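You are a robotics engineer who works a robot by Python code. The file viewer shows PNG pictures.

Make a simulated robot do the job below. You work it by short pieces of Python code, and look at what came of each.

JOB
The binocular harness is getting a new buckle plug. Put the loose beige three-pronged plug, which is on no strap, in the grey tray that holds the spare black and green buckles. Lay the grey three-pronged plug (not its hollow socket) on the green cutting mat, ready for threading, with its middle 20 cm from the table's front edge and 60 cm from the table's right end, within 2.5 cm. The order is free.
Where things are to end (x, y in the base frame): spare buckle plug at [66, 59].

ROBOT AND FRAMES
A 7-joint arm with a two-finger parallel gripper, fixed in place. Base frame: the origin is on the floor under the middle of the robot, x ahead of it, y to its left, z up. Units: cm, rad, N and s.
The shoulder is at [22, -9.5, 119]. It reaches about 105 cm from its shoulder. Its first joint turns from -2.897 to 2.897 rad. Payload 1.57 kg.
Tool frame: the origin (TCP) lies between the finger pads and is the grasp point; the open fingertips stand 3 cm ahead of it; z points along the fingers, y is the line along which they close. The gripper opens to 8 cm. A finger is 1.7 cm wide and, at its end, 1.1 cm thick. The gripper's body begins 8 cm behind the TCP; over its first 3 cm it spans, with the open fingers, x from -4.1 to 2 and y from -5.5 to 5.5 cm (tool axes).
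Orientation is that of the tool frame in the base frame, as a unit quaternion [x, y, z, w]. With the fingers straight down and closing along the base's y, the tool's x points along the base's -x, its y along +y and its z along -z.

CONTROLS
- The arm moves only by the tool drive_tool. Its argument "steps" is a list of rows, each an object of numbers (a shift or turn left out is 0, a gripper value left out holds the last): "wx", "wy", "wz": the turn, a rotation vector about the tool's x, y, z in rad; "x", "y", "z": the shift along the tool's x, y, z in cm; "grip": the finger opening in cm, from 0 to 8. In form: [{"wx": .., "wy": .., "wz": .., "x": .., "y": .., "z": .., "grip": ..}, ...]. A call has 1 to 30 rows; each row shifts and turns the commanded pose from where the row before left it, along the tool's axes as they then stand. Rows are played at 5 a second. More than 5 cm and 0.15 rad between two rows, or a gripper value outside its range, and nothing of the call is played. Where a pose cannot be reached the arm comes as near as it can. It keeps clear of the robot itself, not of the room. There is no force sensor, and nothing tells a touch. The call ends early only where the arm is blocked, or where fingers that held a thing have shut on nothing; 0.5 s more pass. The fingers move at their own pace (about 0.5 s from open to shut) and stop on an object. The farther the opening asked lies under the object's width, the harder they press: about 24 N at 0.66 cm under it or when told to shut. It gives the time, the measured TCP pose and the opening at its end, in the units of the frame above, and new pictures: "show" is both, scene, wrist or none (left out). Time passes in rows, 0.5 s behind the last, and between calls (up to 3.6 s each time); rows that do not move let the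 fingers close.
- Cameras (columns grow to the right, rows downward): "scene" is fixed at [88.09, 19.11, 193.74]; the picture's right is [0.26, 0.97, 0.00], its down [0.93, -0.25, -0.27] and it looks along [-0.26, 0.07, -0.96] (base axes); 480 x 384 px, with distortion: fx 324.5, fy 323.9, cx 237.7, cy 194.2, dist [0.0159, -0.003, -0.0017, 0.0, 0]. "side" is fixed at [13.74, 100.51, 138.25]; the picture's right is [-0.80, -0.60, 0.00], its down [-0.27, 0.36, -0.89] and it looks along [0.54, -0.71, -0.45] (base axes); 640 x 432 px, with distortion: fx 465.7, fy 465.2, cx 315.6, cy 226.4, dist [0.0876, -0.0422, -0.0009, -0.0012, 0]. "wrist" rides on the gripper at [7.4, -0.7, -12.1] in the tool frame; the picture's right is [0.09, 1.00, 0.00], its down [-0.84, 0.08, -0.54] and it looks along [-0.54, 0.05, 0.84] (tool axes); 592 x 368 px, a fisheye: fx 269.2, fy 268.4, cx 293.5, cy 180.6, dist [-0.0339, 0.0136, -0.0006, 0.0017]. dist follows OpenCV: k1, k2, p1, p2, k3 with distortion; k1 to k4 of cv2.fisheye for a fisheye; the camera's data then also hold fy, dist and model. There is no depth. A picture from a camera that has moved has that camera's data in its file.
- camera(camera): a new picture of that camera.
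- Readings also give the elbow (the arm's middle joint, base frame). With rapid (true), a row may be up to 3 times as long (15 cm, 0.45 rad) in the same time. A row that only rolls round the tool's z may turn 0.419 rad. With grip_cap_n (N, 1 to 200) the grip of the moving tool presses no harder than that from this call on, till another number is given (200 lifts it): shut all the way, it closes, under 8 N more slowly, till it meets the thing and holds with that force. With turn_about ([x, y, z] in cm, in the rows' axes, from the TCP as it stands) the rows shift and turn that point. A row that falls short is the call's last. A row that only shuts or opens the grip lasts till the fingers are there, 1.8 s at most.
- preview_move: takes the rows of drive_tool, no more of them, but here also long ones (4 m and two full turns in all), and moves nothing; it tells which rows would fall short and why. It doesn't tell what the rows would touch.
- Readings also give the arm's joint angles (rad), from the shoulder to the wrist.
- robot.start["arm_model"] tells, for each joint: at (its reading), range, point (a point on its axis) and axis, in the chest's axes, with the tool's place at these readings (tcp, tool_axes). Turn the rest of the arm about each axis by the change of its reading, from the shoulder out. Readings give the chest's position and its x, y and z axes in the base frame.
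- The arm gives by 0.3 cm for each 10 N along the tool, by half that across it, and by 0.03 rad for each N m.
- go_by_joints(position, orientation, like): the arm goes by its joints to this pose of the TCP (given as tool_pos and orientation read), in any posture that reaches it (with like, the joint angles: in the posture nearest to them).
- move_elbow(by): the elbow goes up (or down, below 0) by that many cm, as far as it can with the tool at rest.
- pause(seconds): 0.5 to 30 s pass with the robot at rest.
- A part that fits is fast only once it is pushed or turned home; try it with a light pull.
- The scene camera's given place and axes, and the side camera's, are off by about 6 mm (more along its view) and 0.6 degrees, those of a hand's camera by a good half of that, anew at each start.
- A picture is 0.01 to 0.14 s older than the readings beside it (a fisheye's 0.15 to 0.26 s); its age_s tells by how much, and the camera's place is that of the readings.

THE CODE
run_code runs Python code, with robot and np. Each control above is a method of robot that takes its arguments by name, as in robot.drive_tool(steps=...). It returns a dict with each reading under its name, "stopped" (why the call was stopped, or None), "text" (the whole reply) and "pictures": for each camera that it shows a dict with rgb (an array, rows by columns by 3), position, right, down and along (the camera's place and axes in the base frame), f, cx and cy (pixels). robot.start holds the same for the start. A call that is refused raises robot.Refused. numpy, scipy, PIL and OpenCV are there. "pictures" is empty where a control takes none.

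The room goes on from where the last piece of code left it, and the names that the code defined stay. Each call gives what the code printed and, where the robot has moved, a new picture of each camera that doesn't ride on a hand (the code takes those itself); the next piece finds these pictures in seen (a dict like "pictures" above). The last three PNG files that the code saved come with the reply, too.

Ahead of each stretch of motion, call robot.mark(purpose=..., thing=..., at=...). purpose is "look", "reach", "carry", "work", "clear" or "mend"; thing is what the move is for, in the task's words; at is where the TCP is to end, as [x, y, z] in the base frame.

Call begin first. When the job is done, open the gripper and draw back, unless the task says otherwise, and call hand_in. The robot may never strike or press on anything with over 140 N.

Request:
begin()

```text
The code runs in /workdir/runs/start0.
time_s: 0.0
tool_pos: [54.45, -1.55, 123.69]
orientation: [0.0, 1.0, 0.0, -0.001]
width: 8.01
joint angles: [-0.211, -0.134, 0.026, 2.246, -0.328, 1.21, -0.098]
elbow: [20.36, -9.69, 162.8]
chest position: [22.0, -0.04, 119.0]
chest axes: [[1.0, 0.0004, -0.0007], [-0.0004, 1.0, 0.0004], [0.0007, -0.0004, 1.0]]
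at 0 s; pictures: scene, side
```

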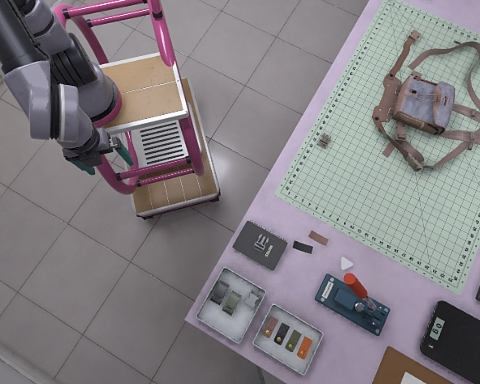

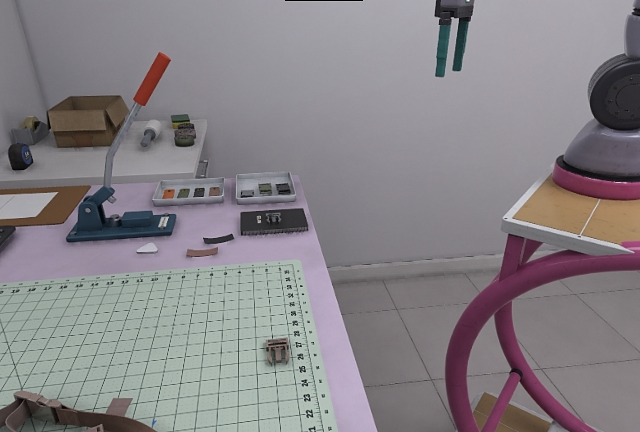

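```python
import cv2, json
from PIL import Image
S=robot.start
print(S.keys())
for k,v in S.items():
    if k not in ('pictures',): print(k, v)
for k,p in S['pictures'].items():
    print(k,{a:(b if a!='rgb' else b.shape) for a,b in p.items()})
def save(p,name,box=None,s=2):
    im=Image.fromarray(p['rgb'] if isinstance(p,dict) else p)
    if box: im=im.crop(box)
    im=im.resize((int(im.width*s),int(im.height*s)),Image.BICUBIC)
    im.save(name)
save(S['pictures']['scene'],'a.png',None,3)
save(S['pictures']['side'],'b.png',None,2.5)
w=robot.camera(camera='wrist')
save(w['pictures']['wrist'],'c.png',None,2)
```

```text
dict_keys(['stopped', 'text', 'time_s', 'tool_pos', 'orientation', 'width', 'joint angles', 'elbow', 'chest position', 'chest axes', 'pictures', 'arm_model'])
stopped None
text time_s: 0.0
tool_pos: [54.45, -1.55, 123.69]
orientation: [0.0, 1.0, 0.0, -0.001]
width: 8.01
joint angles: [-0.211, -0.134, 0.026, 2.246, -0.328, 1.21, -0.098]
elbow: [20.36, -9.69, 162.8]
chest position: [22.0, -0.04, 119.0]
chest axes: [[1.0, 0.0004, -0.0007], [-0.0004, 1.0, 0.0004], [0.0007, -0.0004, 1.0]]
time_s 0.0
tool_pos [54.45, -1.55, 123.69]
orientation [0.0, 1.0, 0.0, -0.001]
width 8.01
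joint angles [-0.211, -0.134, 0.026, 2.246, -0.328, 1.21, -0.098]
elbow [20.36, -9.69, 162.8]
chest position [22.0, -0.04, 119.0]
chest axes [[1.0, 0.0004, -0.0007], [-0.0004, 1.0, 0.0004], [0.0007, -0.0004, 1.0]]
arm_model {'at': [-0.21049, -0.13422, 0.02635, 2.24659, -0.32847, 1.20916, -0.09861], 'range': [[-2.86234, 2.86234], [-1.46608, 2.05949], [-2.56563, 2.56563], [0.03491, 2.56563], [-2.86234, 2.86234], [-2.86234, 2.86234], [-3.00197, 3.00197]], 'point': [[-0.08, -9.45, -14.93], [-0.09, -9.45, 0.07], [-1.81, -9.81, 12.99], [-1.9, -9.7, 43.68], [10.41, -6.74, 40.8], [32.26, -1.53, 27.31], [32.26, -1.53, 20.31]], 'axis': [[0.0007, -0.0004, -1.0], [-0.2089, 0.9779, -0.0006], [-0.1317, -0.0275, 0.9909], [-0.2345, 0.9721, -0.0041], [0.8338, 0.1989, -0.515], [0.0852, 0.8615, -0.5005], [0.0006, -0.0004, -1.0]], 'slides': [False, False, False, False, False, False, False], 'tcp': [32.27, -1.54, 4.81], 'tool_axes': [[-1.0, -0.0004, -0.0006], [-0.0004, 1.0, -0.0004], [0.0006, -0.0004, -1.0]]}
scene {'position': array([ 88.09,  19.11, 193.74]), 'right': array([0.2562, 0.9666, 0.    ]), 'down': array([ 0.9314, -0.2468, -0.2677]), 'along': array([-0.2587,  0.0686, -0.9635]), 'f': 324.5, 'cx': 237.7, 'cy': 194.2, 'fy': 323.9, 'dist': array([ 0.0159, -0.003 , -0.0017,  0.    ,  0.    ]), 'model': 'radial', 'age_s': 0.122, 'rgb': (384, 480, 3)}
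wrist {'position': array([ 47.06,  -2.4 , 135.75]), 'right': array([-9.230e-02,  9.958e-01,  7.000e-04]), 'down': array([0.8375, 0.0772, 0.5409]), 'along': array([ 0.5385,  0.0505, -0.8411]), 'f': 269.2, 'cx': 293.5, 'cy': 180.6, 'fy': 268.4, 'dist': array([-0.0339,  0.0136, -0.0006,  0.0017]), 'model': 'fisheye', 'age_s': 0.176, 'rgb': (368, 592, 3)}
side {'position': array([ 13.74, 100.51, 138.25]), 'right': array([-0.7977, -0.6031,  0.    ]), 'down': array([-0.2727,  0.3606, -0.892 ]), 'along': array([ 0.5379, -0.7115, -0.4521]), 'f': 465.7, 'cx': 315.6, 'cy': 226.4, 'fy': 465.2, 'dist': array([ 0.0876, -0.0422, -0.0009, -0.0012,  0.    ]), 'model': 'radial', 'age_s': 0.111, 'rgb': (432, 640, 3)}
at 0 s; pictures: a.png, b.png, c.png
```

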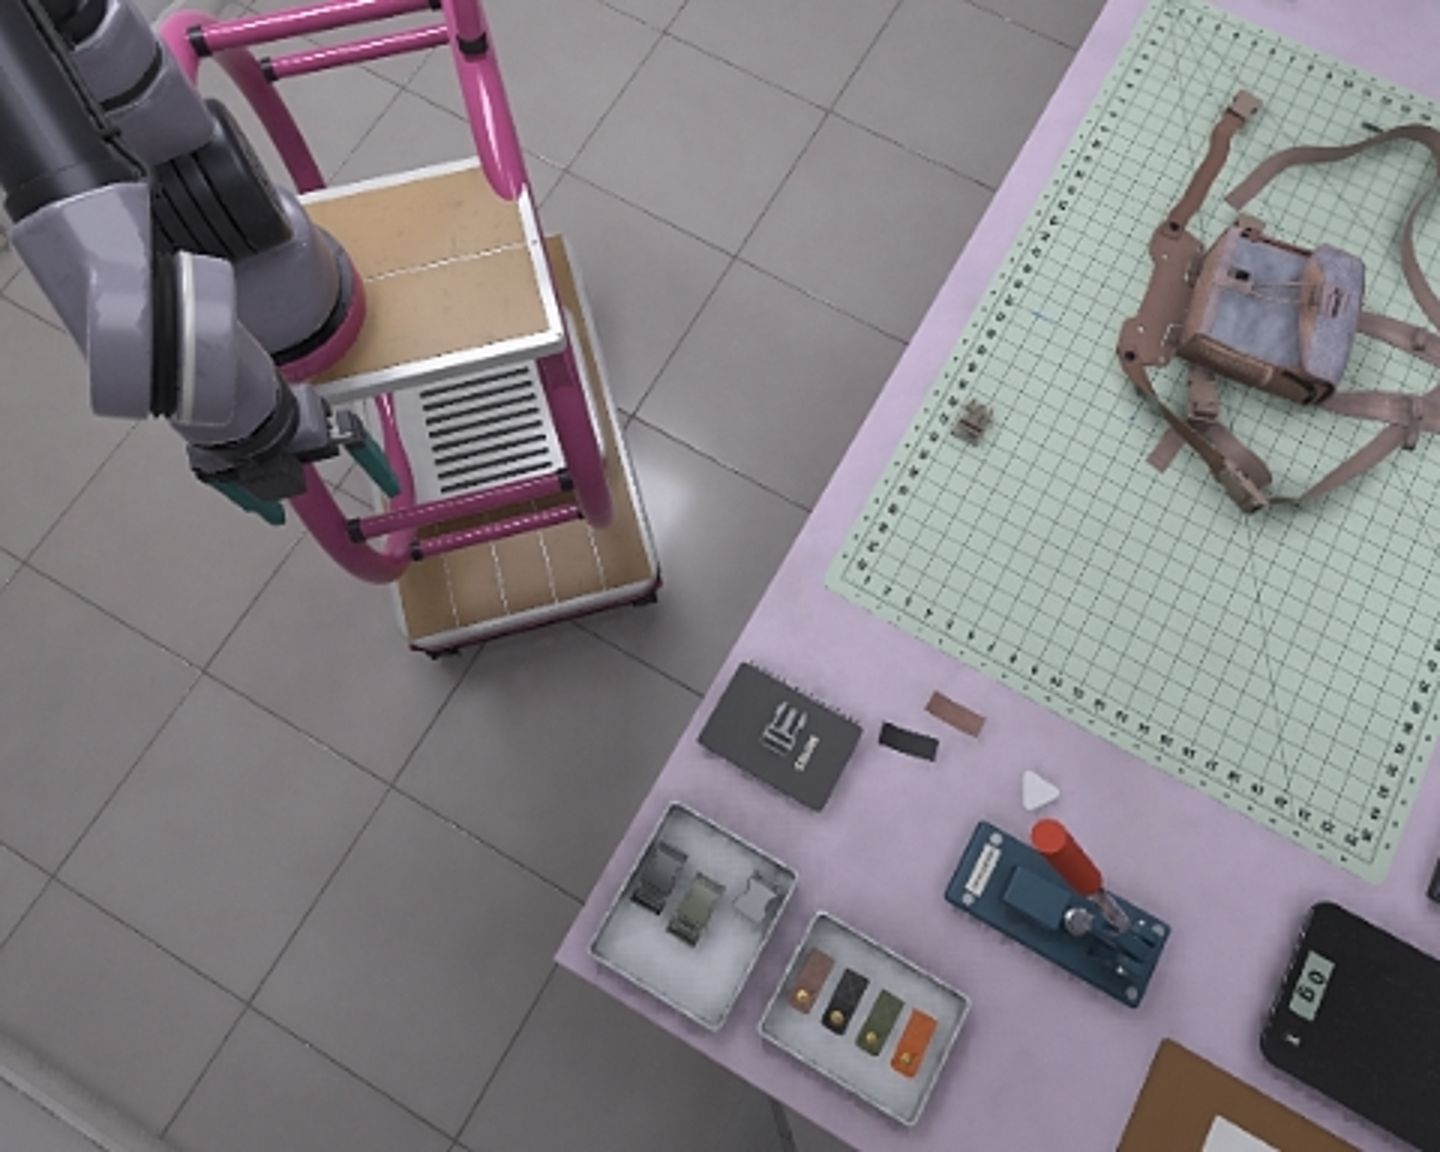

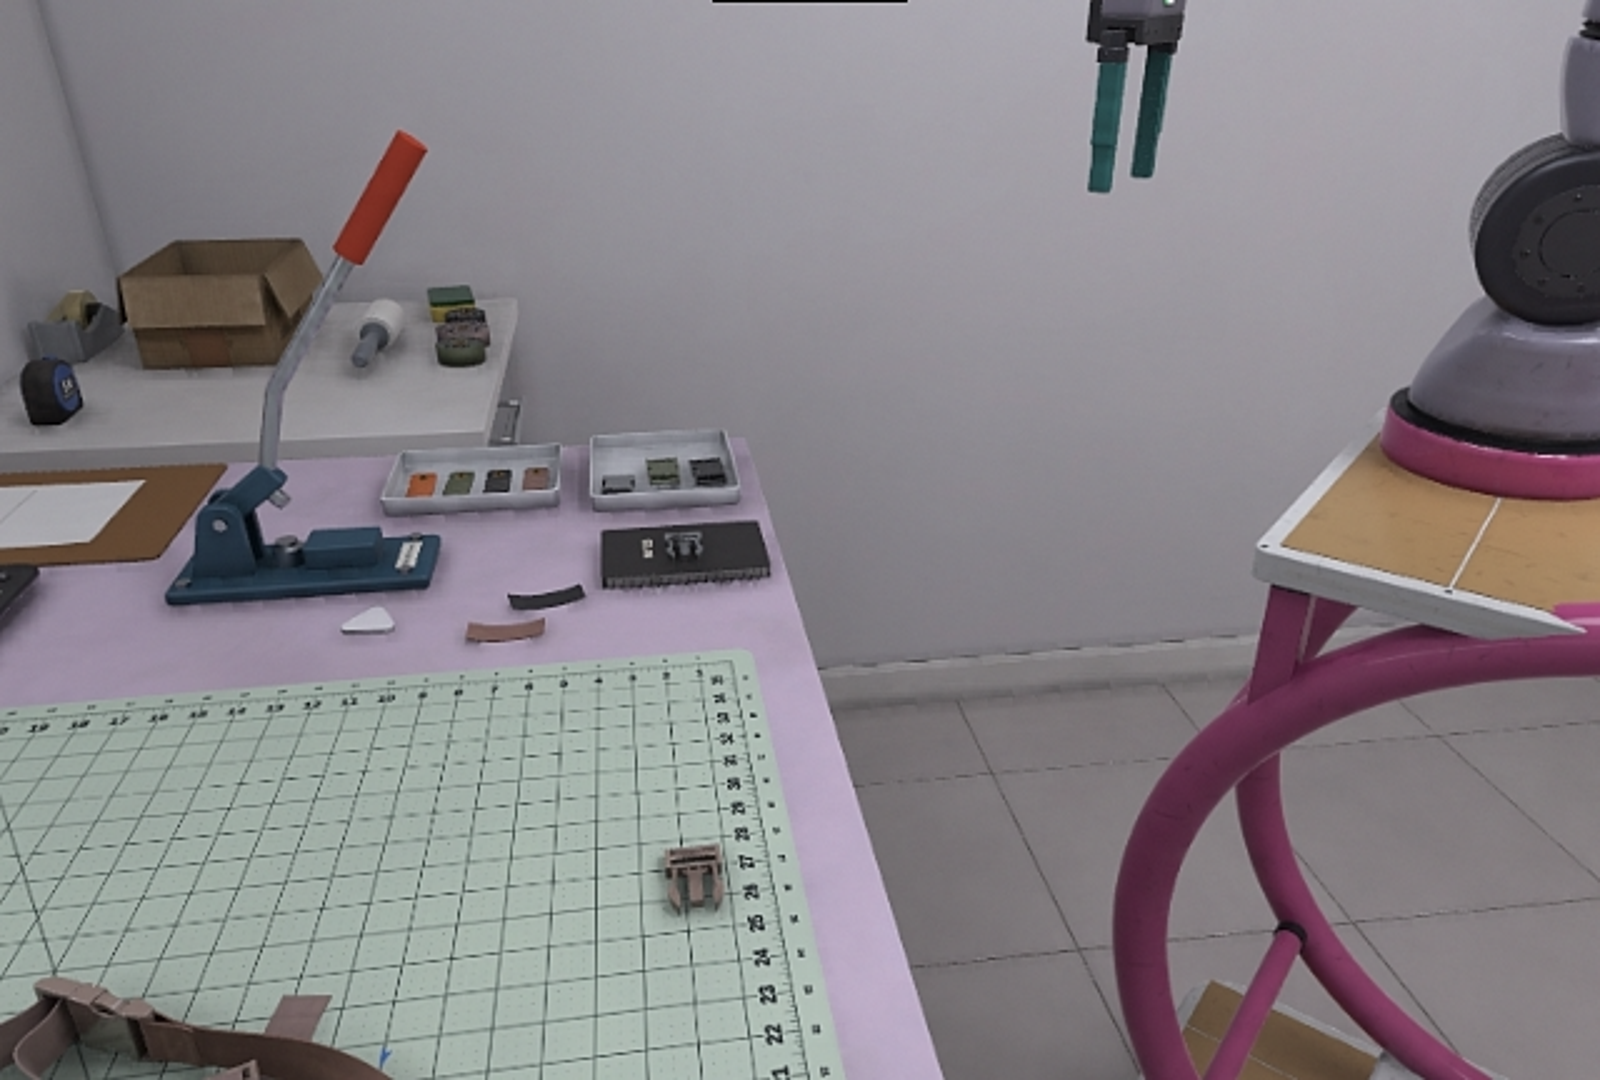

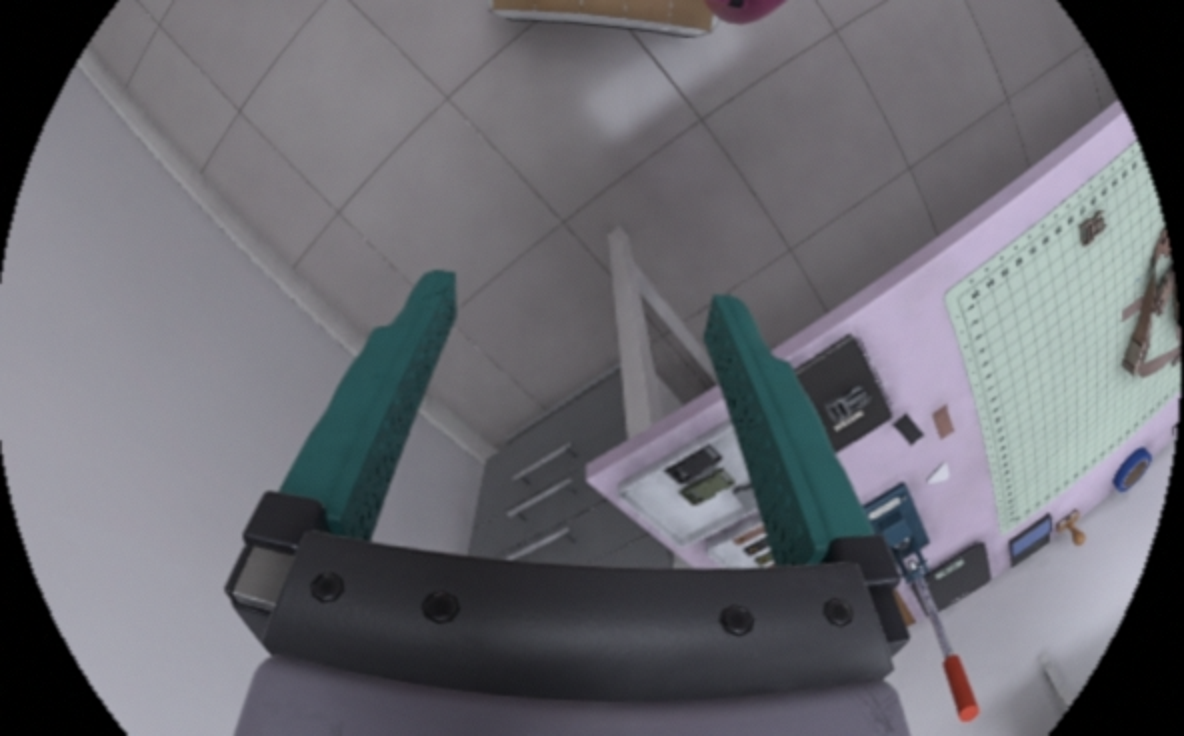

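```python
from scipy.spatial.transform import Rotation as R
P0=dict(S['pictures']); P0['wrist']=w['pictures']['wrist']
def K(p): return np.array([[p['f'],0,p['cx']],[0,p['fy'],p['cy']],[0,0,1.]])
def ray(p,uv):
    pt=np.array(uv,float).reshape(1,1,2)
    if p['model']=='fisheye': n=cv2.fisheye.undistortPoints(pt,K(p),np.array(p['dist'],float).reshape(4,1))
    else: n=cv2.undistortPoints(pt,K(p),np.array(p['dist'],float))
    x,y=n.ravel()
    d=x*p['right']+y*p['down']+p['along']
    return np.array(p['position'],float),d/np.linalg.norm(d)
def onz(p,uv,z):
    o,d=ray(p,uv); return o+d*(z-o[2])/d[2]
def proj(p,X):
    X=np.atleast_2d(np.array(X,float))-p['position']
    c=np.stack([X@p['right'],X@p['down'],X@p['along']],1)
    if p['model']=='fisheye':
        r=np.hypot(c[:,0],c[:,1])+1e-12; th=np.arctan2(r,c[:,2]); k=p['dist']
        td=th*(1+k[0]*th**2+k[1]*th**4+k[2]*th**6+k[3]*th**8)
        return np.stack([p['f']*td*c[:,0]/r+p['cx'],p['fy']*td*c[:,1]/r+p['cy']],1)
    uv,_=cv2.projectPoints(c.reshape(-1,1,3),np.zeros(3),np.zeros(3),K(p),np.array(p['dist'],float))
    return uv.reshape(-1,2)
def tri(obs):
    A=np.zeros((3,3));b=np.zeros(3);rs=[ray(p,uv) for p,uv in obs]
    for o,d in rs:
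        M=np.eye(3)-np.outer(d,d);A+=M;b+=M@o
    X=np.linalg.solve(A,b)
    return X,[round(float(np.linalg.norm(np.cross(X-o,d))),2) for o,d in rs]
def un(uv,s): return ((uv[0]+.5)/s-.5,(uv[1]+.5)/s-.5)
np.set_printoptions(precision=2,suppress=True)
sc,sd,wr=P0['scene'],P0['side'],P0['wrist']
for n,a,b,c in [('tablecorner',(555,959),(745,437),(587,478)),('matcorner',(824,584),(750,648),(945,294)),('beige',(972,422),(694,876),(1093,227)),('grey',(785,727),(684,543),(847,404)),('chalk',(1038,790),(370,620),(939,474)),('red tip',(1048,835),(412,140),(968,714))]:
    print(n,tri([(sc,un(a,3)),(sd,un(b,2.5))]),tri([(sc,un(a,3)),(sd,un(b,2.5)),(wr,un(c,2))]))
save(sc,'a.png',(180,200,340,384),7)
save(sd,'b.png',(200,150,330,260),9)
im=np.hstack([cv2.resize(sc['rgb'][115:165,300:350],None,fx=12,fy=12,interpolation=cv2.INTER_CUBIC),cv2.resize(sd['rgb'][325:375,252:302],None,fx=12,fy=12,interpolation=cv2.INTER_CUBIC)])
Image.fromarray(im).save('c.png')
```

```text
tablecorner (array([94.24,  1.67, 90.62]), [0.58, 0.58]) (array([93.96,  1.71, 90.09]), [0.53, 0.93, 0.83])
matcorner (array([63.95, 38.46, 90.61]), [0.53, 0.53]) (array([63.79, 38.54, 90.6 ]), [0.49, 0.61, 0.24])
beige (array([49.93, 60.65, 90.58]), [0.83, 0.83]) (array([49.99, 60.72, 90.81]), [0.93, 0.76, 0.26])
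grey (array([78.24, 29.94, 92.45]), [0.69, 0.69]) (array([78.18, 29.86, 92.22]), [0.6, 0.81, 0.27])
chalk (array([91.01, 53.81, 90.75]), [0.79, 0.79]) (array([91.12, 53.68, 90.39]), [0.7, 0.94, 0.36])
red tip (array([ 93.11,  41.68, 126.27]), [0.75, 0.75]) (array([ 93.23,  41.59, 125.88]), [0.68, 0.93, 0.46])
at 0 s; pictures: a.png, b.png, c.png
```

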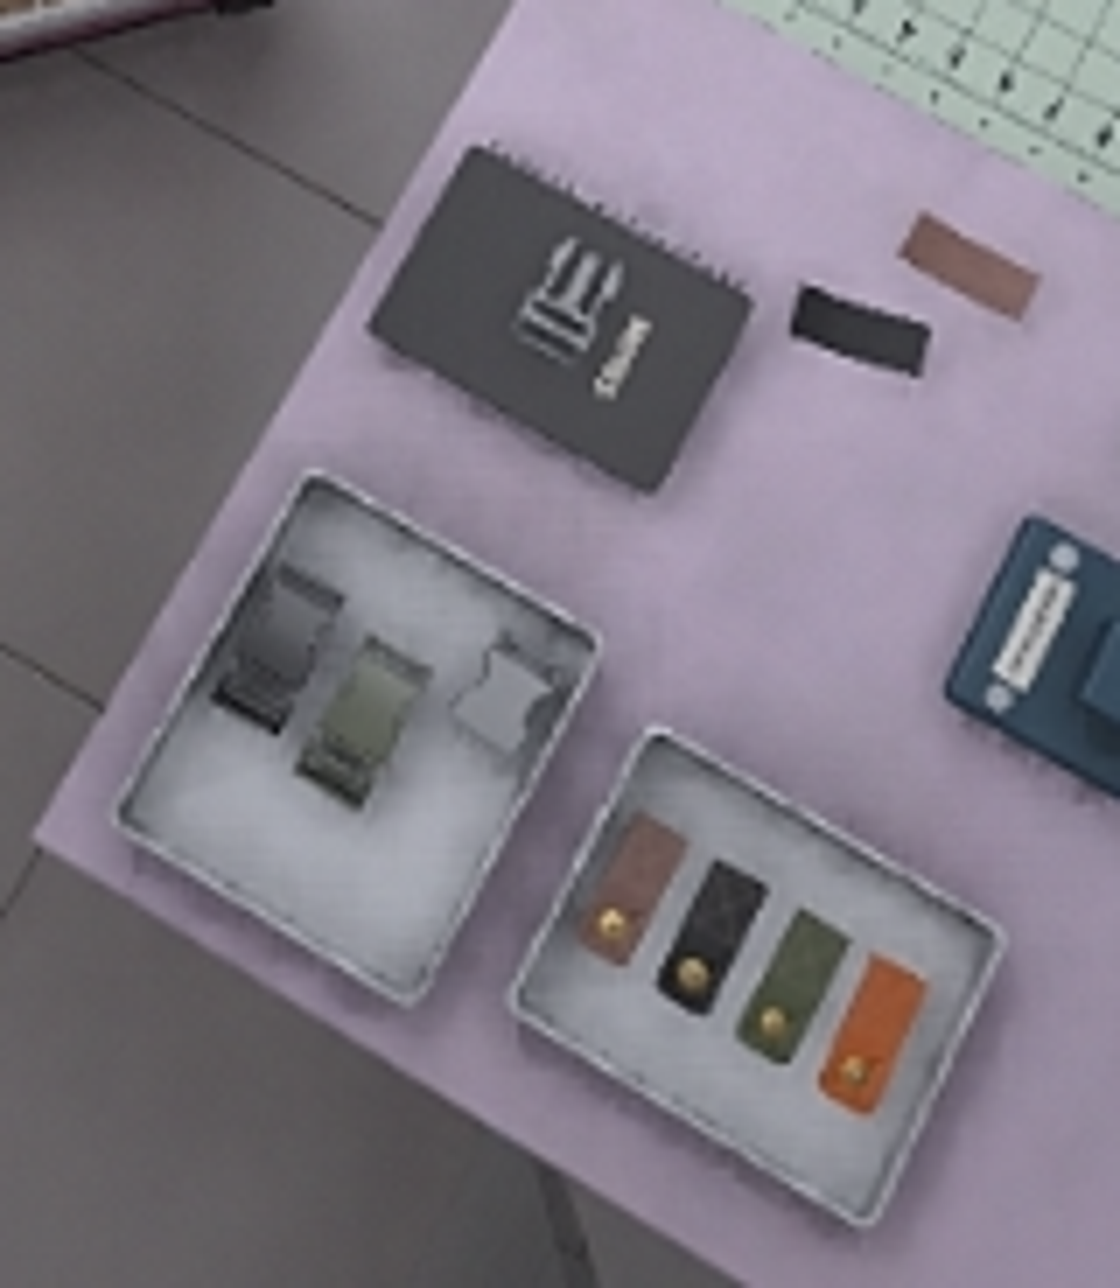

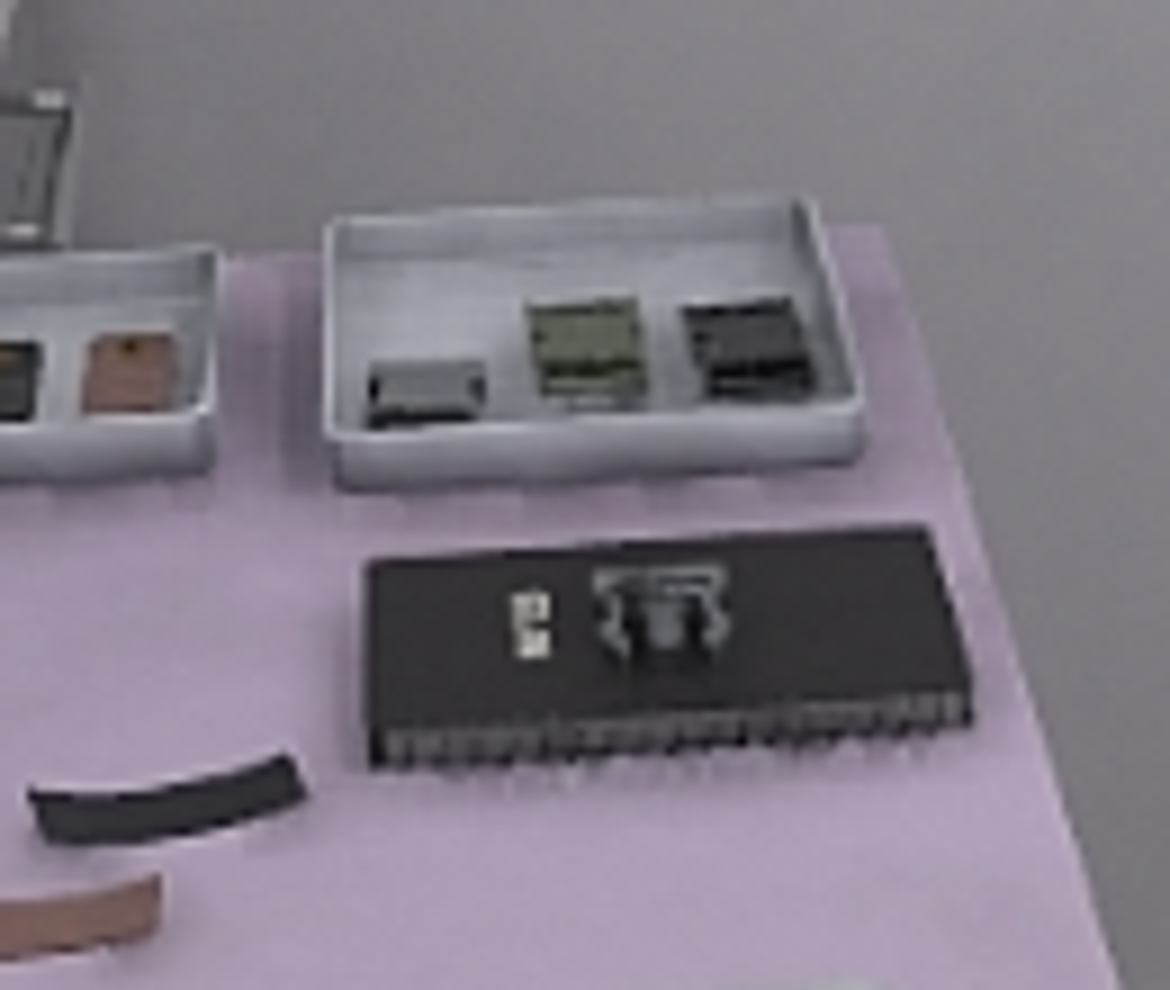

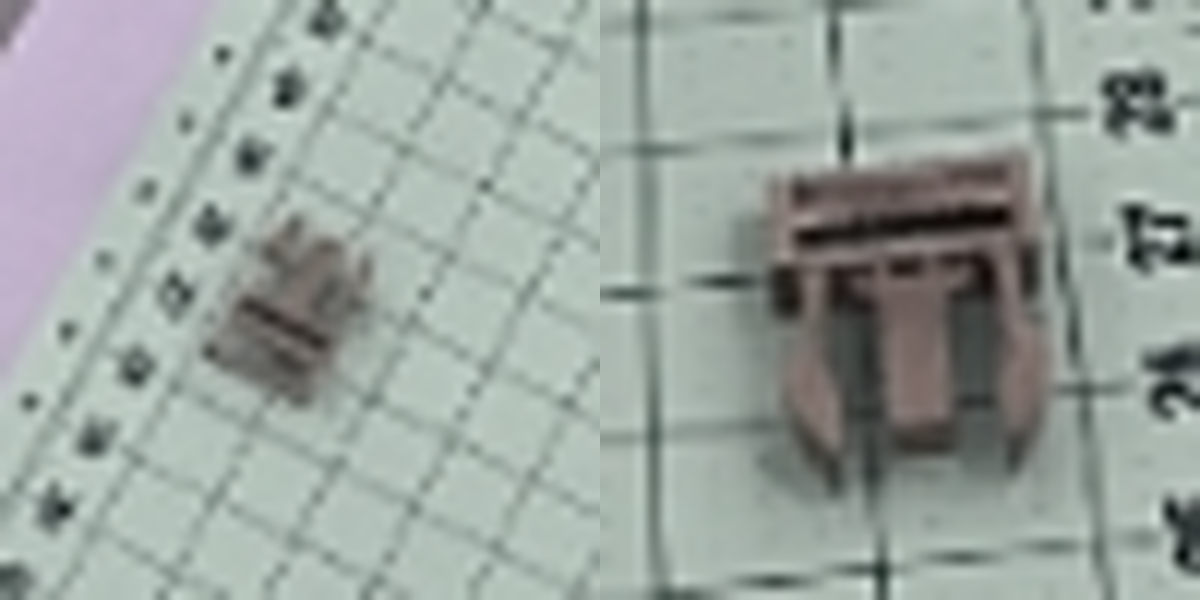

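```python
ZT=90.0
c0=onz(sc,un((555,959),3),ZT); c1=onz(sc,un((1108,0),3),ZT); c2=onz(sc,un((858,1149),3),ZT)
print(c0,c1,c2)
e1=(c1-c0)/np.linalg.norm(c1-c0); e2=(c2-c0)/np.linalg.norm(c2-c0); print(e1,e2,e1@e2, np.degrees(np.arctan2(e1[1],e1[0])))
print('target scene',c0+60*e1+20*np.array([e1[1],-e1[0],0]))
d0=onz(sd,un((745,437),2.5),ZT); d1=onz(sd,un((943,1079),2.5),ZT); f1=(d1-d0)/np.linalg.norm(d1-d0);print(d0,d1,f1,np.degrees(np.arctan2(f1[1],f1[0])))
print('target side',d0+60*f1+20*np.array([f1[1],-f1[0],0]))
def ortho(p,cen,z,half=(10,10),s=20,ang=0,grid=None):
    # picture right = direction ang, picture up = ang+90
    a=np.radians(ang);ex=np.array([np.cos(a),np.sin(a),0]);ey=np.array([-np.sin(a),np.cos(a),0])
    W,H=int(2*half[0]*s),int(2*half[1]*s)
    u,v=np.meshgrid((np.arange(W)-W/2)/s,(H/2-np.arange(H))/s)
    X=np.array([cen[0],cen[1],z])+u.reshape(-1,1)*ex+v.reshape(-1,1)*ey
    uv=proj(p,X).reshape(H,W,2).astype(np.float32)
    im=cv2.remap(p['rgb'],uv[...,0],uv[...,1],cv2.INTER_CUBIC)
    if grid:
        for i in np.arange(-int(half[0]/grid),int(half[0]/grid)+1):
            for j in np.arange(-int(half[1]/grid),int(half[1]/grid)+1):
                cv2.circle(im,(int(W/2+i*grid*s),int(H/2+j*grid*s)),3 if (i,j)==(0,0) else 1,(255,0,0) ,-1)
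    return im
for p,n in ((sc,'a'),(sd,'b'),(wr,'c')):
    Image.fromarray(ortho(p,(75,50),ZT,(55,30),12,-45,5)).save(n+'.png')
```

```text
[93.84  1.18 90.  ] [-3.39 96.83 90.  ] [117.74  25.39  90.  ]
[-0.71  0.7   0.  ] [0.7  0.71 0.  ] -0.0015963163720027114 135.4660889354908
target scene [65.09 57.51 90.  ]
[95.66  0.86 90.  ] [31.9 64.1 90. ] [-0.71  0.7   0.  ] 135.23182472629966
target side [67.14 57.31 90.  ]
at 0 s; pictures: a.png, b.png, c.png
```

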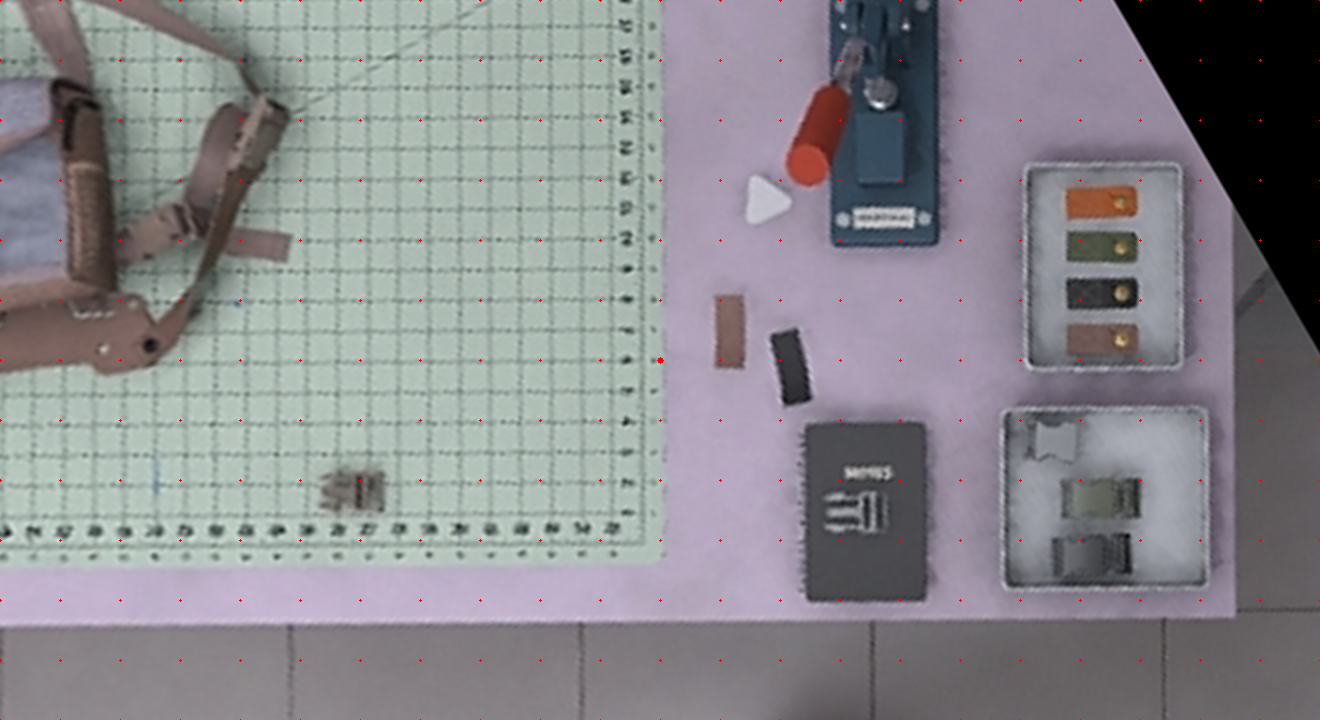

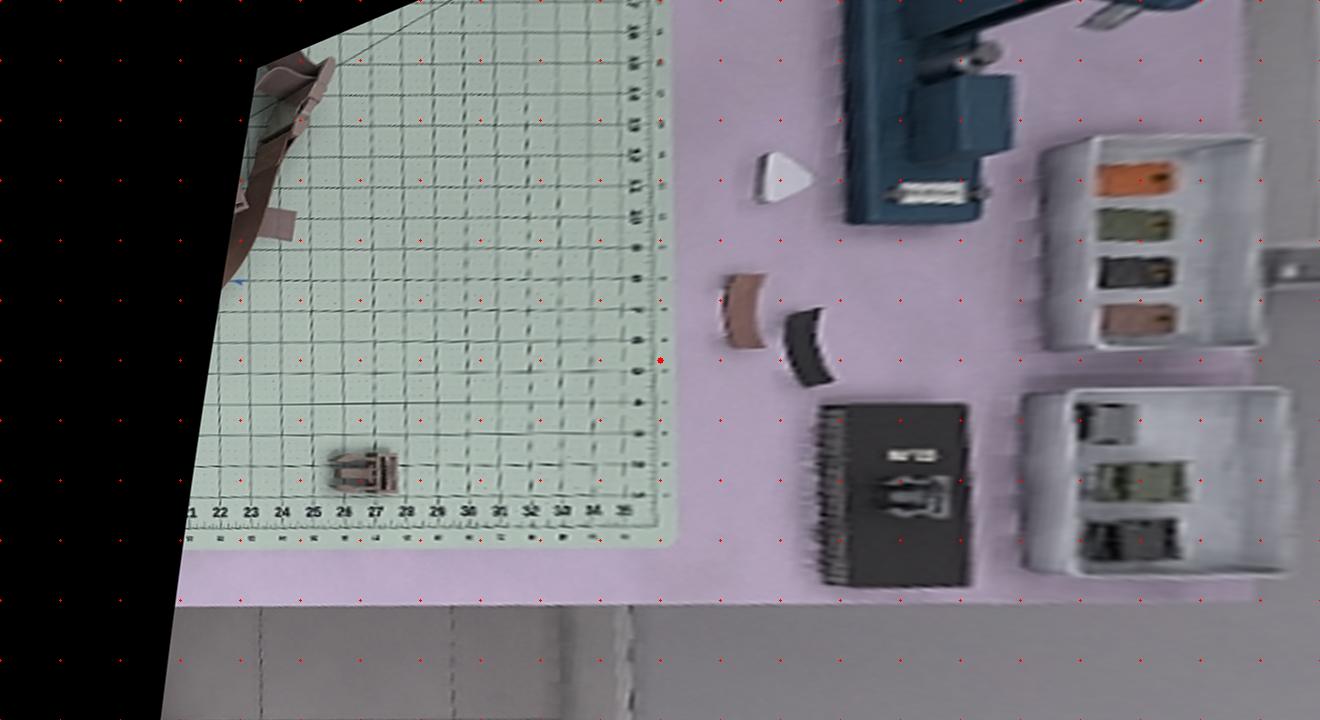

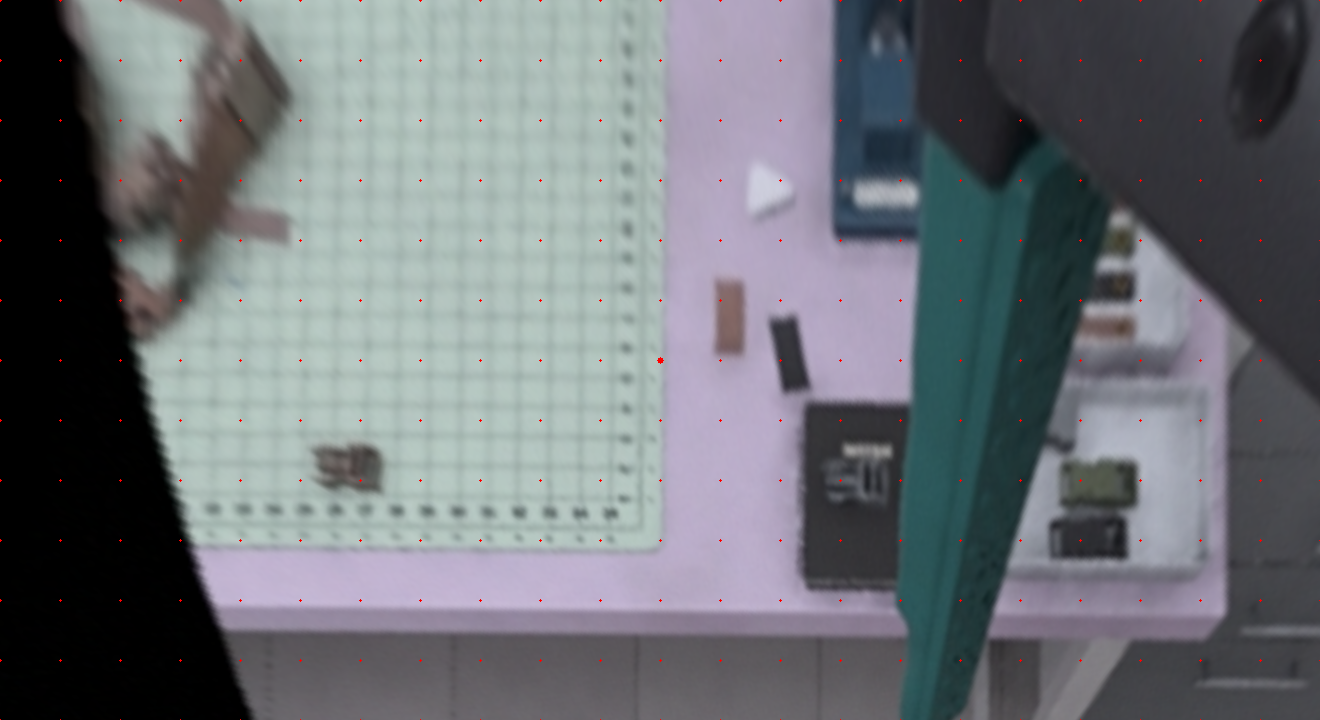

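```python
from scipy.spatial.transform import Slerp
from scipy.interpolate import make_interp_spline, BSpline
U=np.array([1,-1,0])/2**.5; V=np.array([1,1,0])/2**.5; Z=np.array([0,0,1.])
def down(yaw): return R.from_euler('z',yaw,degrees=True)*R.from_quat([0,1,0,0])
last=S
def rows_for(ctrl,Rg,grip=None,step=4.0,start=None,g0=None,nmin=3,rot_span=(0,1)):
    st=start or (np.array(last['tool_pos']),R.from_quat(last['orientation']))
    p0,R0=st
    C=np.array([p0]+[np.array(c,float) for c in ctrl]); k=min(2,len(C)-1)
    t=np.r_[[0]*k,np.linspace(0,1,len(C)-k+1),[1]*k]
    pts=BSpline(t,C,k)(np.linspace(0,1,600)); L=np.r_[0,np.cumsum(np.linalg.norm(np.diff(pts,axis=0),axis=1))]
    ang=(R0.inv()*Rg).magnitude()/(rot_span[1]-rot_span[0])
    for n in range(nmin,31):
        i=np.arange(n)+.5; ramp=min(n/2,4.)
        v=np.sin(np.minimum(1,np.minimum(i,n-i)/ramp)*np.pi/2)**1.3; v/=v.sum()
        if v.max()*L[-1]<=step and v.max()*ang<=0.12: break
    s=np.cumsum(v); sl=Slerp([0,1],R.concatenate([R0,Rg]))
    rows=[];p,Rc=p0,R0;path=[]
    for f in s:
        q=np.array([np.interp(f*L[-1],L,pts[:,j]) for j in range(3)]); Rn=sl(float(np.clip((f-rot_span[0])/(rot_span[1]-rot_span[0]),0,1)))
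        d=Rc.inv().apply(q-p); wv=(Rc.inv()*Rn).as_rotvec()
        r=dict(zip(('x','y','z','wx','wy','wz'),map(float,np.r_[d,wv])))
        if grip is not None: r['grip']=float(grip)
        rows.append(r);p,Rc=q,Rn;path.append(q)
    return rows,np.array(path)
rows,path=rows_for([(52,52,112),(50.7,60.4,99.5)],down(-45),5.5)
print(len(rows),path)
print(robot.preview_move(steps=rows)['text'])
def longrows(poses):
    p,Rc=np.array(last['tool_pos']),R.from_quat(last['orientation']);out=[]
    for q,Rn in poses:
        q=np.array(q,float);out.append(dict(zip(('x','y','z','wx','wy','wz'),map(float,np.r_[Rc.inv().apply(q-p),(Rc.inv()*Rn).as_rotvec()]))));p,Rc=q,Rn
    return out
D=down(-45)
print(robot.preview_move(steps=longrows([((50.7,60.4,99.5),D),((50.7,60.4,93.5),D),((50.7,60.4,101),D),((99.7,15,101),D),((99.7,15,93.6),D),((99.7,15,101),D),((78.7,29.5,101),D),((78.7,29.5,95),D),((66.5,58,94),D)]))['text'])
```

```text
21 [[ 54.43  -1.1  123.59]
 [ 54.35   0.63 123.21]
 [ 54.21   3.56 122.55]
 [ 54.04   7.18 121.71]
 [ 53.87  10.89 120.81]
 [ 53.69  14.59 119.89]
 [ 53.51  18.28 118.92]
 [ 53.32  21.96 117.92]
 [ 53.13  25.62 116.87]
 [ 52.94  29.27 115.76]
 [ 52.74  32.9  114.6 ]
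 [ 52.54  36.51 113.36]
 [ 52.33  40.09 112.04]
 [ 52.11  43.62 110.62]
 [ 51.88  47.11 109.07]
 [ 51.64  50.51 107.36]
 [ 51.39  53.8  105.43]
 [ 51.12  56.82 103.27]
 [ 50.89  59.01 101.24]
 [ 50.74  60.14  99.87]
 [ 50.7   60.4   99.5 ]]
every row is in reach
every row is in reach
at 0 s; pictures: scene, side
```

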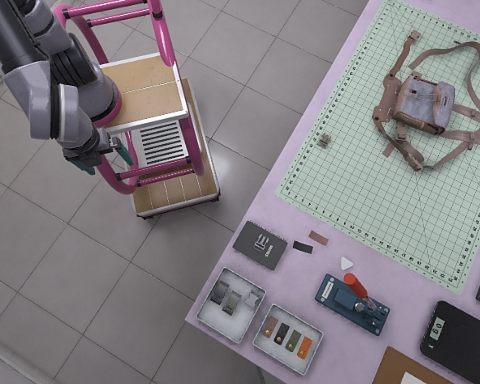

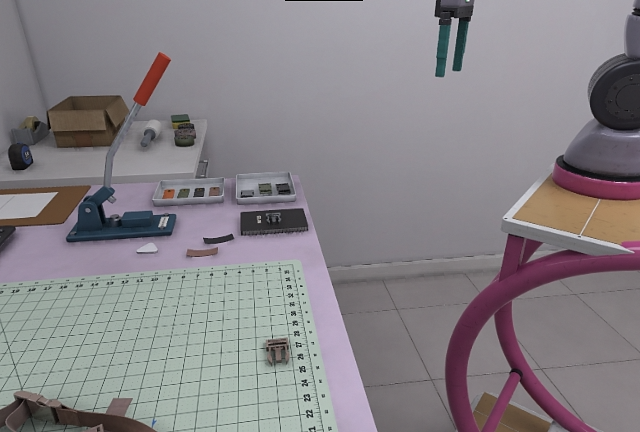

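```python
goal=(50.6,60.5,99.0)
rows,path=rows_for([(51,58,113),goal],D,5.5)
robot.mark(purpose='reach',thing='loose beige three-pronged plug',at=list(goal))
last=robot.drive_tool(steps=rows); print(last['text'])
def snap(): return {c:robot.camera(camera=c)['pictures'][c] for c in ('wrist','scene','side')}
P1=snap(); T1=last
save(P1['wrist'],'a.png',None,2.5); save(P1['side'],'b.png',(180,180,400,400),5)
print({a:b for a,b in P1['wrist'].items() if a!='rgb'})
```

```text
time_s: 5.3
tool_pos: [50.63, 60.47, 99.09]
orientation: [0.38, 0.925, 0.001, 0.003]
width: 5.48
joint angles: [-1.108, 1.059, 0.168, 1.03, -0.522, 1.251, 1.709]
elbow: [39.16, 26.43, 136.82]
joints allow a turn about the tool's z of: [2.269, -4.887]
chest position: [22.13, 0.17, 118.99]
chest axes: [[1.0, 0.0, -0.0008], [0.0, 1.0, -0.001], [0.0008, 0.001, 1.0]]
{'position': array([ 44.69,  65.09, 111.06]), 'right': array([0.64, 0.77, 0.  ]), 'down': array([ 0.65, -0.53,  0.55]), 'along': array([ 0.42, -0.34, -0.84]), 'f': 269.2, 'cx': 293.5, 'cy': 180.6, 'fy': 268.4, 'dist': array([-0.03,  0.01, -0.  ,  0.  ]), 'model': 'fisheye', 'age_s': 0.176}
at 5 s; pictures: scene, side, a.png, b.png
```

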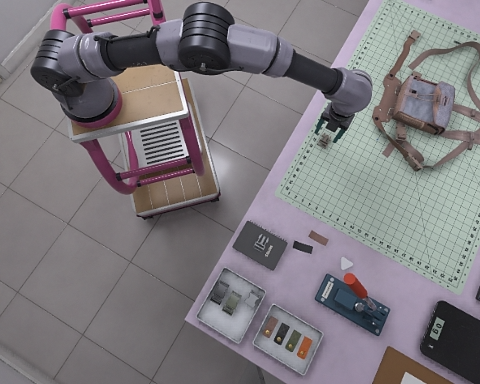

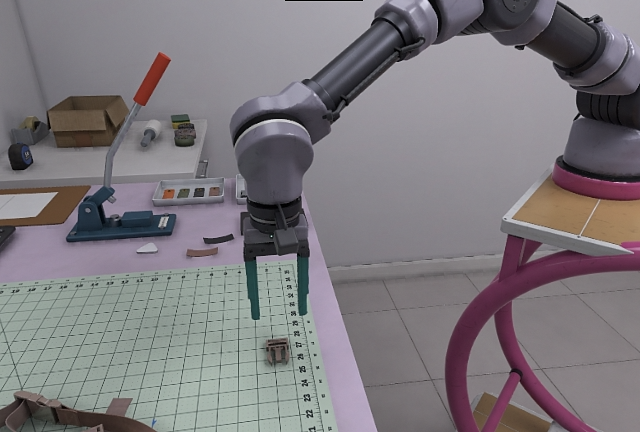

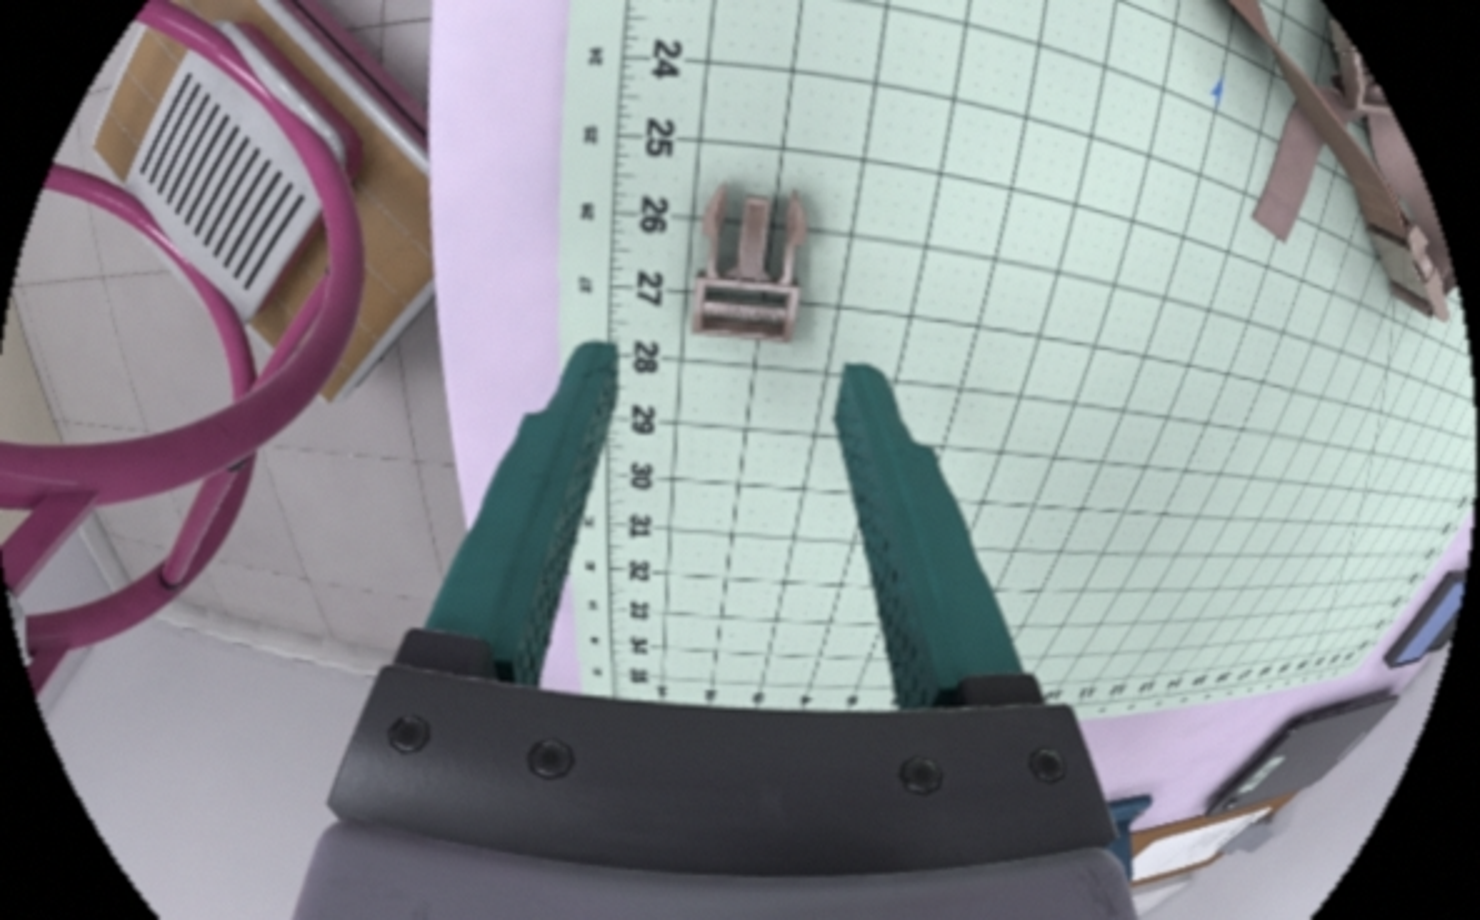

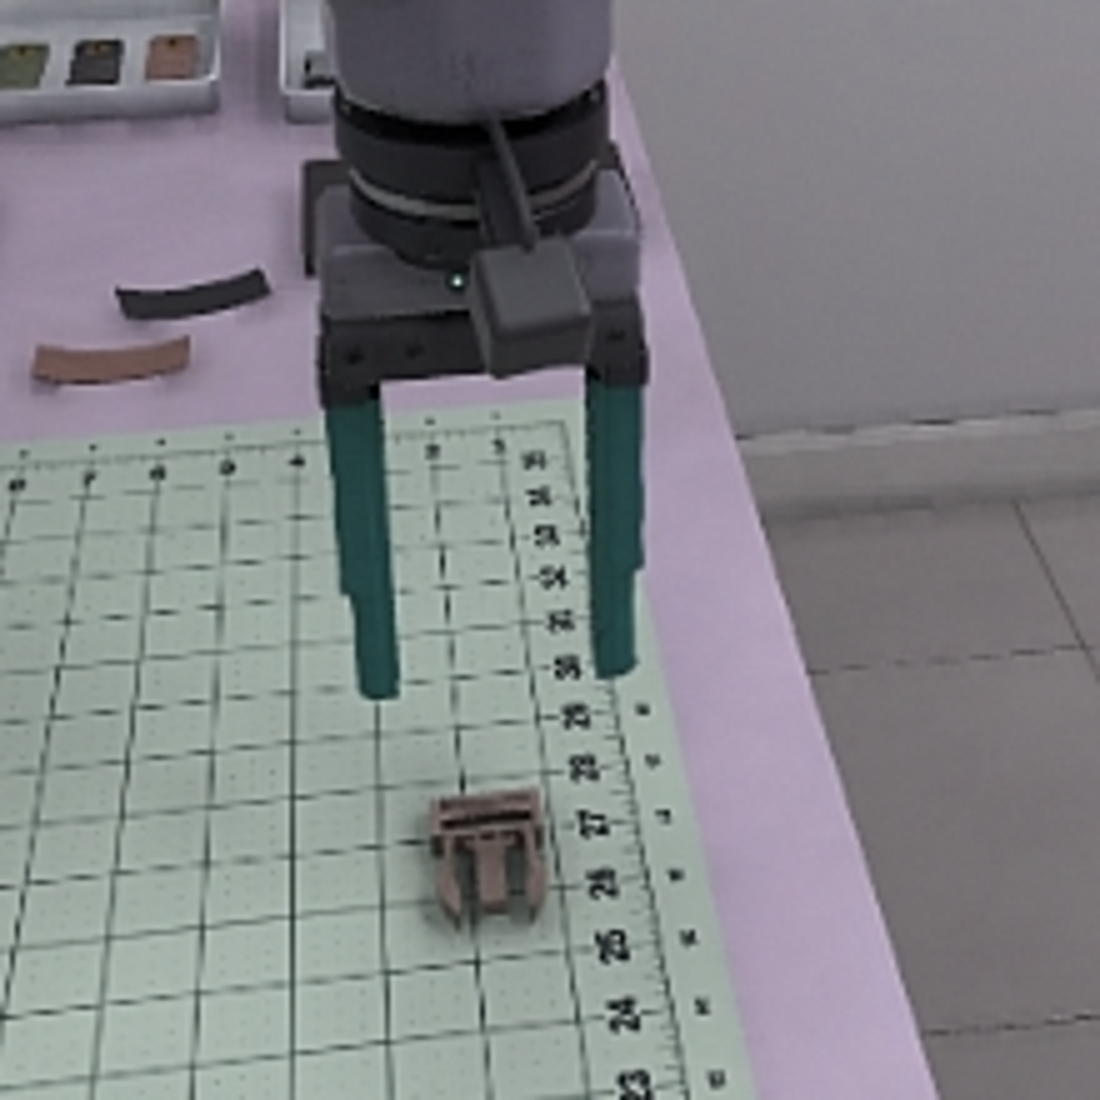

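```python
from scipy.optimize import least_squares
from scipy.ndimage import gaussian_filter, gaussian_filter1d
g=onz(P1['wrist'],un((783,148),2.5),90.3); print(g, onz(P1['wrist'],un((741,482),2.5),90.3))
def matpt(m,i,j):
    a=m[3];ex=np.array([np.cos(a),np.sin(a),0]);ey=np.array([-np.sin(a),np.cos(a),0])
    return np.array(m[:3])+np.outer(np.atleast_1d(i)-25,ex)*m[4]+np.outer(np.atleast_1d(j)-2,ey)*m[5]
def detect(p,m,I,J):
    out=[]
    for i in I:
        for j in J:
            X=matpt(m,i,j)[0]; uv=proj(p,X)[0];H,W=p['rgb'].shape[:2]
            if not(6<uv[0]<W-6 and 6<uv[1]<H-6): continue
            im=ortho(p,X,X[2],(1.0,1.0),20,np.degrees(m[3])).astype(float)
            gr=gaussian_filter(im[...,1]-im[...,0],3)
            if gr.min()<5 or gaussian_filter(im[...,0],4).min()<90: continue
            y=im.mean(2); r=[]
            for ax in (0,1):
                pr=gaussian_filter1d(y.mean(ax),2); k=pr[3:-3].argmin()+3
                if np.median(pr)-pr[k]<4 or k<=4 or k>=35: break
                r.append(k+.5*(pr[k-1]-pr[k+1])/(pr[k-1]-2*pr[k]+pr[k+1]))
            if len(r)<2: continue
            Xd=matpt(m,i+(r[0]-20)/20/m[4],j-(r[1]-20)/20/m[5])
            out.append([i,j,*proj(p,Xd)[0]])
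    return np.array(out)
def adj(p,d):
    # d: translation and rotation in camera axes
    B=np.stack([p['right'],p['down'],p['along']],1); B=R.from_matrix(B).as_matrix()
    q=dict(p); q['position']=p['position']+B@d[:3]; B2=B@R.from_rotvec(d[3:6]).as_matrix()
    q['right'],q['down'],q['along']=B2.T; return q
def gridobs(p,m,I=range(22,35),J=range(1,16)):
    q=p
    for it in range(3):
        o=detect(q,m,I,J)
        f=least_squares(lambda d:np.r_[(proj(adj(p,d),matpt(m,o[:,0],o[:,1]))-o[:,2:]).ravel(),d[:3]*.1],np.zeros(6),loss='soft_l1',f_scale=.3)
        q=adj(p,f.x)
    e=np.linalg.norm(proj(q,matpt(m,o[:,0],o[:,1]))-o[:,2:],axis=1)
    print(len(o),np.median(e),f.x[:3],np.degrees(f.x[3:])); return o[e<0.8],q
def o2w(u,v): return np.array([75,50,90.])+U*(u-660)/12+V*(360-v)/12
mk=lambda X:np.r_[X,np.radians(-45),2.54,2.54]
Osc,qsc=gridobs(sc,mk(o2w(308,485)),range(20,35),range(1,22))
Osd,qsd=gridobs(sd,np.r_[o2w(313,465),np.radians(-45),2.59,2.59])
Ow0,qw0=gridobs(wr,mk(o2w(306,465)))
Ow1,qw1=gridobs(P1['wrist'],mk(g),range(24,35),range(1,12))
ims=[]
for q,m in ((qsc,mk(o2w(308,485))),(qsd,np.r_[o2w(313,465),np.radians(-45),2.59,2.59]),(qw0,mk(o2w(306,465))),(qw1,mk(g))):
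    ims.append(ortho(q,matpt(m,27,2)[0],m[2],(10,8),30,-45,m[4]))
Image.fromarray(np.vstack([np.hstack(ims[:2]),np.hstack(ims[2:])])).save('a.png')
def tips(T):
    Rt=R.from_quat(T['orientation']);h=T['width']/2
    return np.array(T['tool_pos'])+Rt.apply([[x,s*y,3] for s in(-1,1) for x,y in((.85,h),(.85,h+1.1),(-.85,h+1.1),(-.85,h))])
def over(p,X,box,s):
    im=cv2.resize(p['rgb'][box[1]:box[3],box[0]:box[2]],None,fx=s,fy=s,interpolation=cv2.INTER_CUBIC)
    for u,v in proj(p,X): cv2.circle(im,(int(round((u-box[0]+.5)*s-.5)),int(round((v-box[1]+.5)*s-.5))),2,(255,0,0),-1)
    return im
Image.fromarray(over(P1['wrist'],tips(T1),(200,60,390,220),7)).save('b.png')
Image.fromarray(over(P1['side'],tips(T1),(235,280,325,375),12)).save('c.png')
```

```text
[47.6  64.68 90.3 ] [56.38 55.88 90.3 ]
262 0.1300169292523276 [-1.22 -0.41  0.53] [-0.14  0.57  0.23]
158 0.16211817137589252 [-0.07 -0.34 -0.2 ] [-0.23  0.15  0.35]
70 0.18695601037565046 [-0.22 -0.33 -0.44] [-0.66 -0.08 -0.1 ]
90 0.09371445739475454 [ 0.04 -0.13 -0.22] [-0.57  0.08 -0.31]
at 5 s; pictures: a.png, b.png, c.png
```

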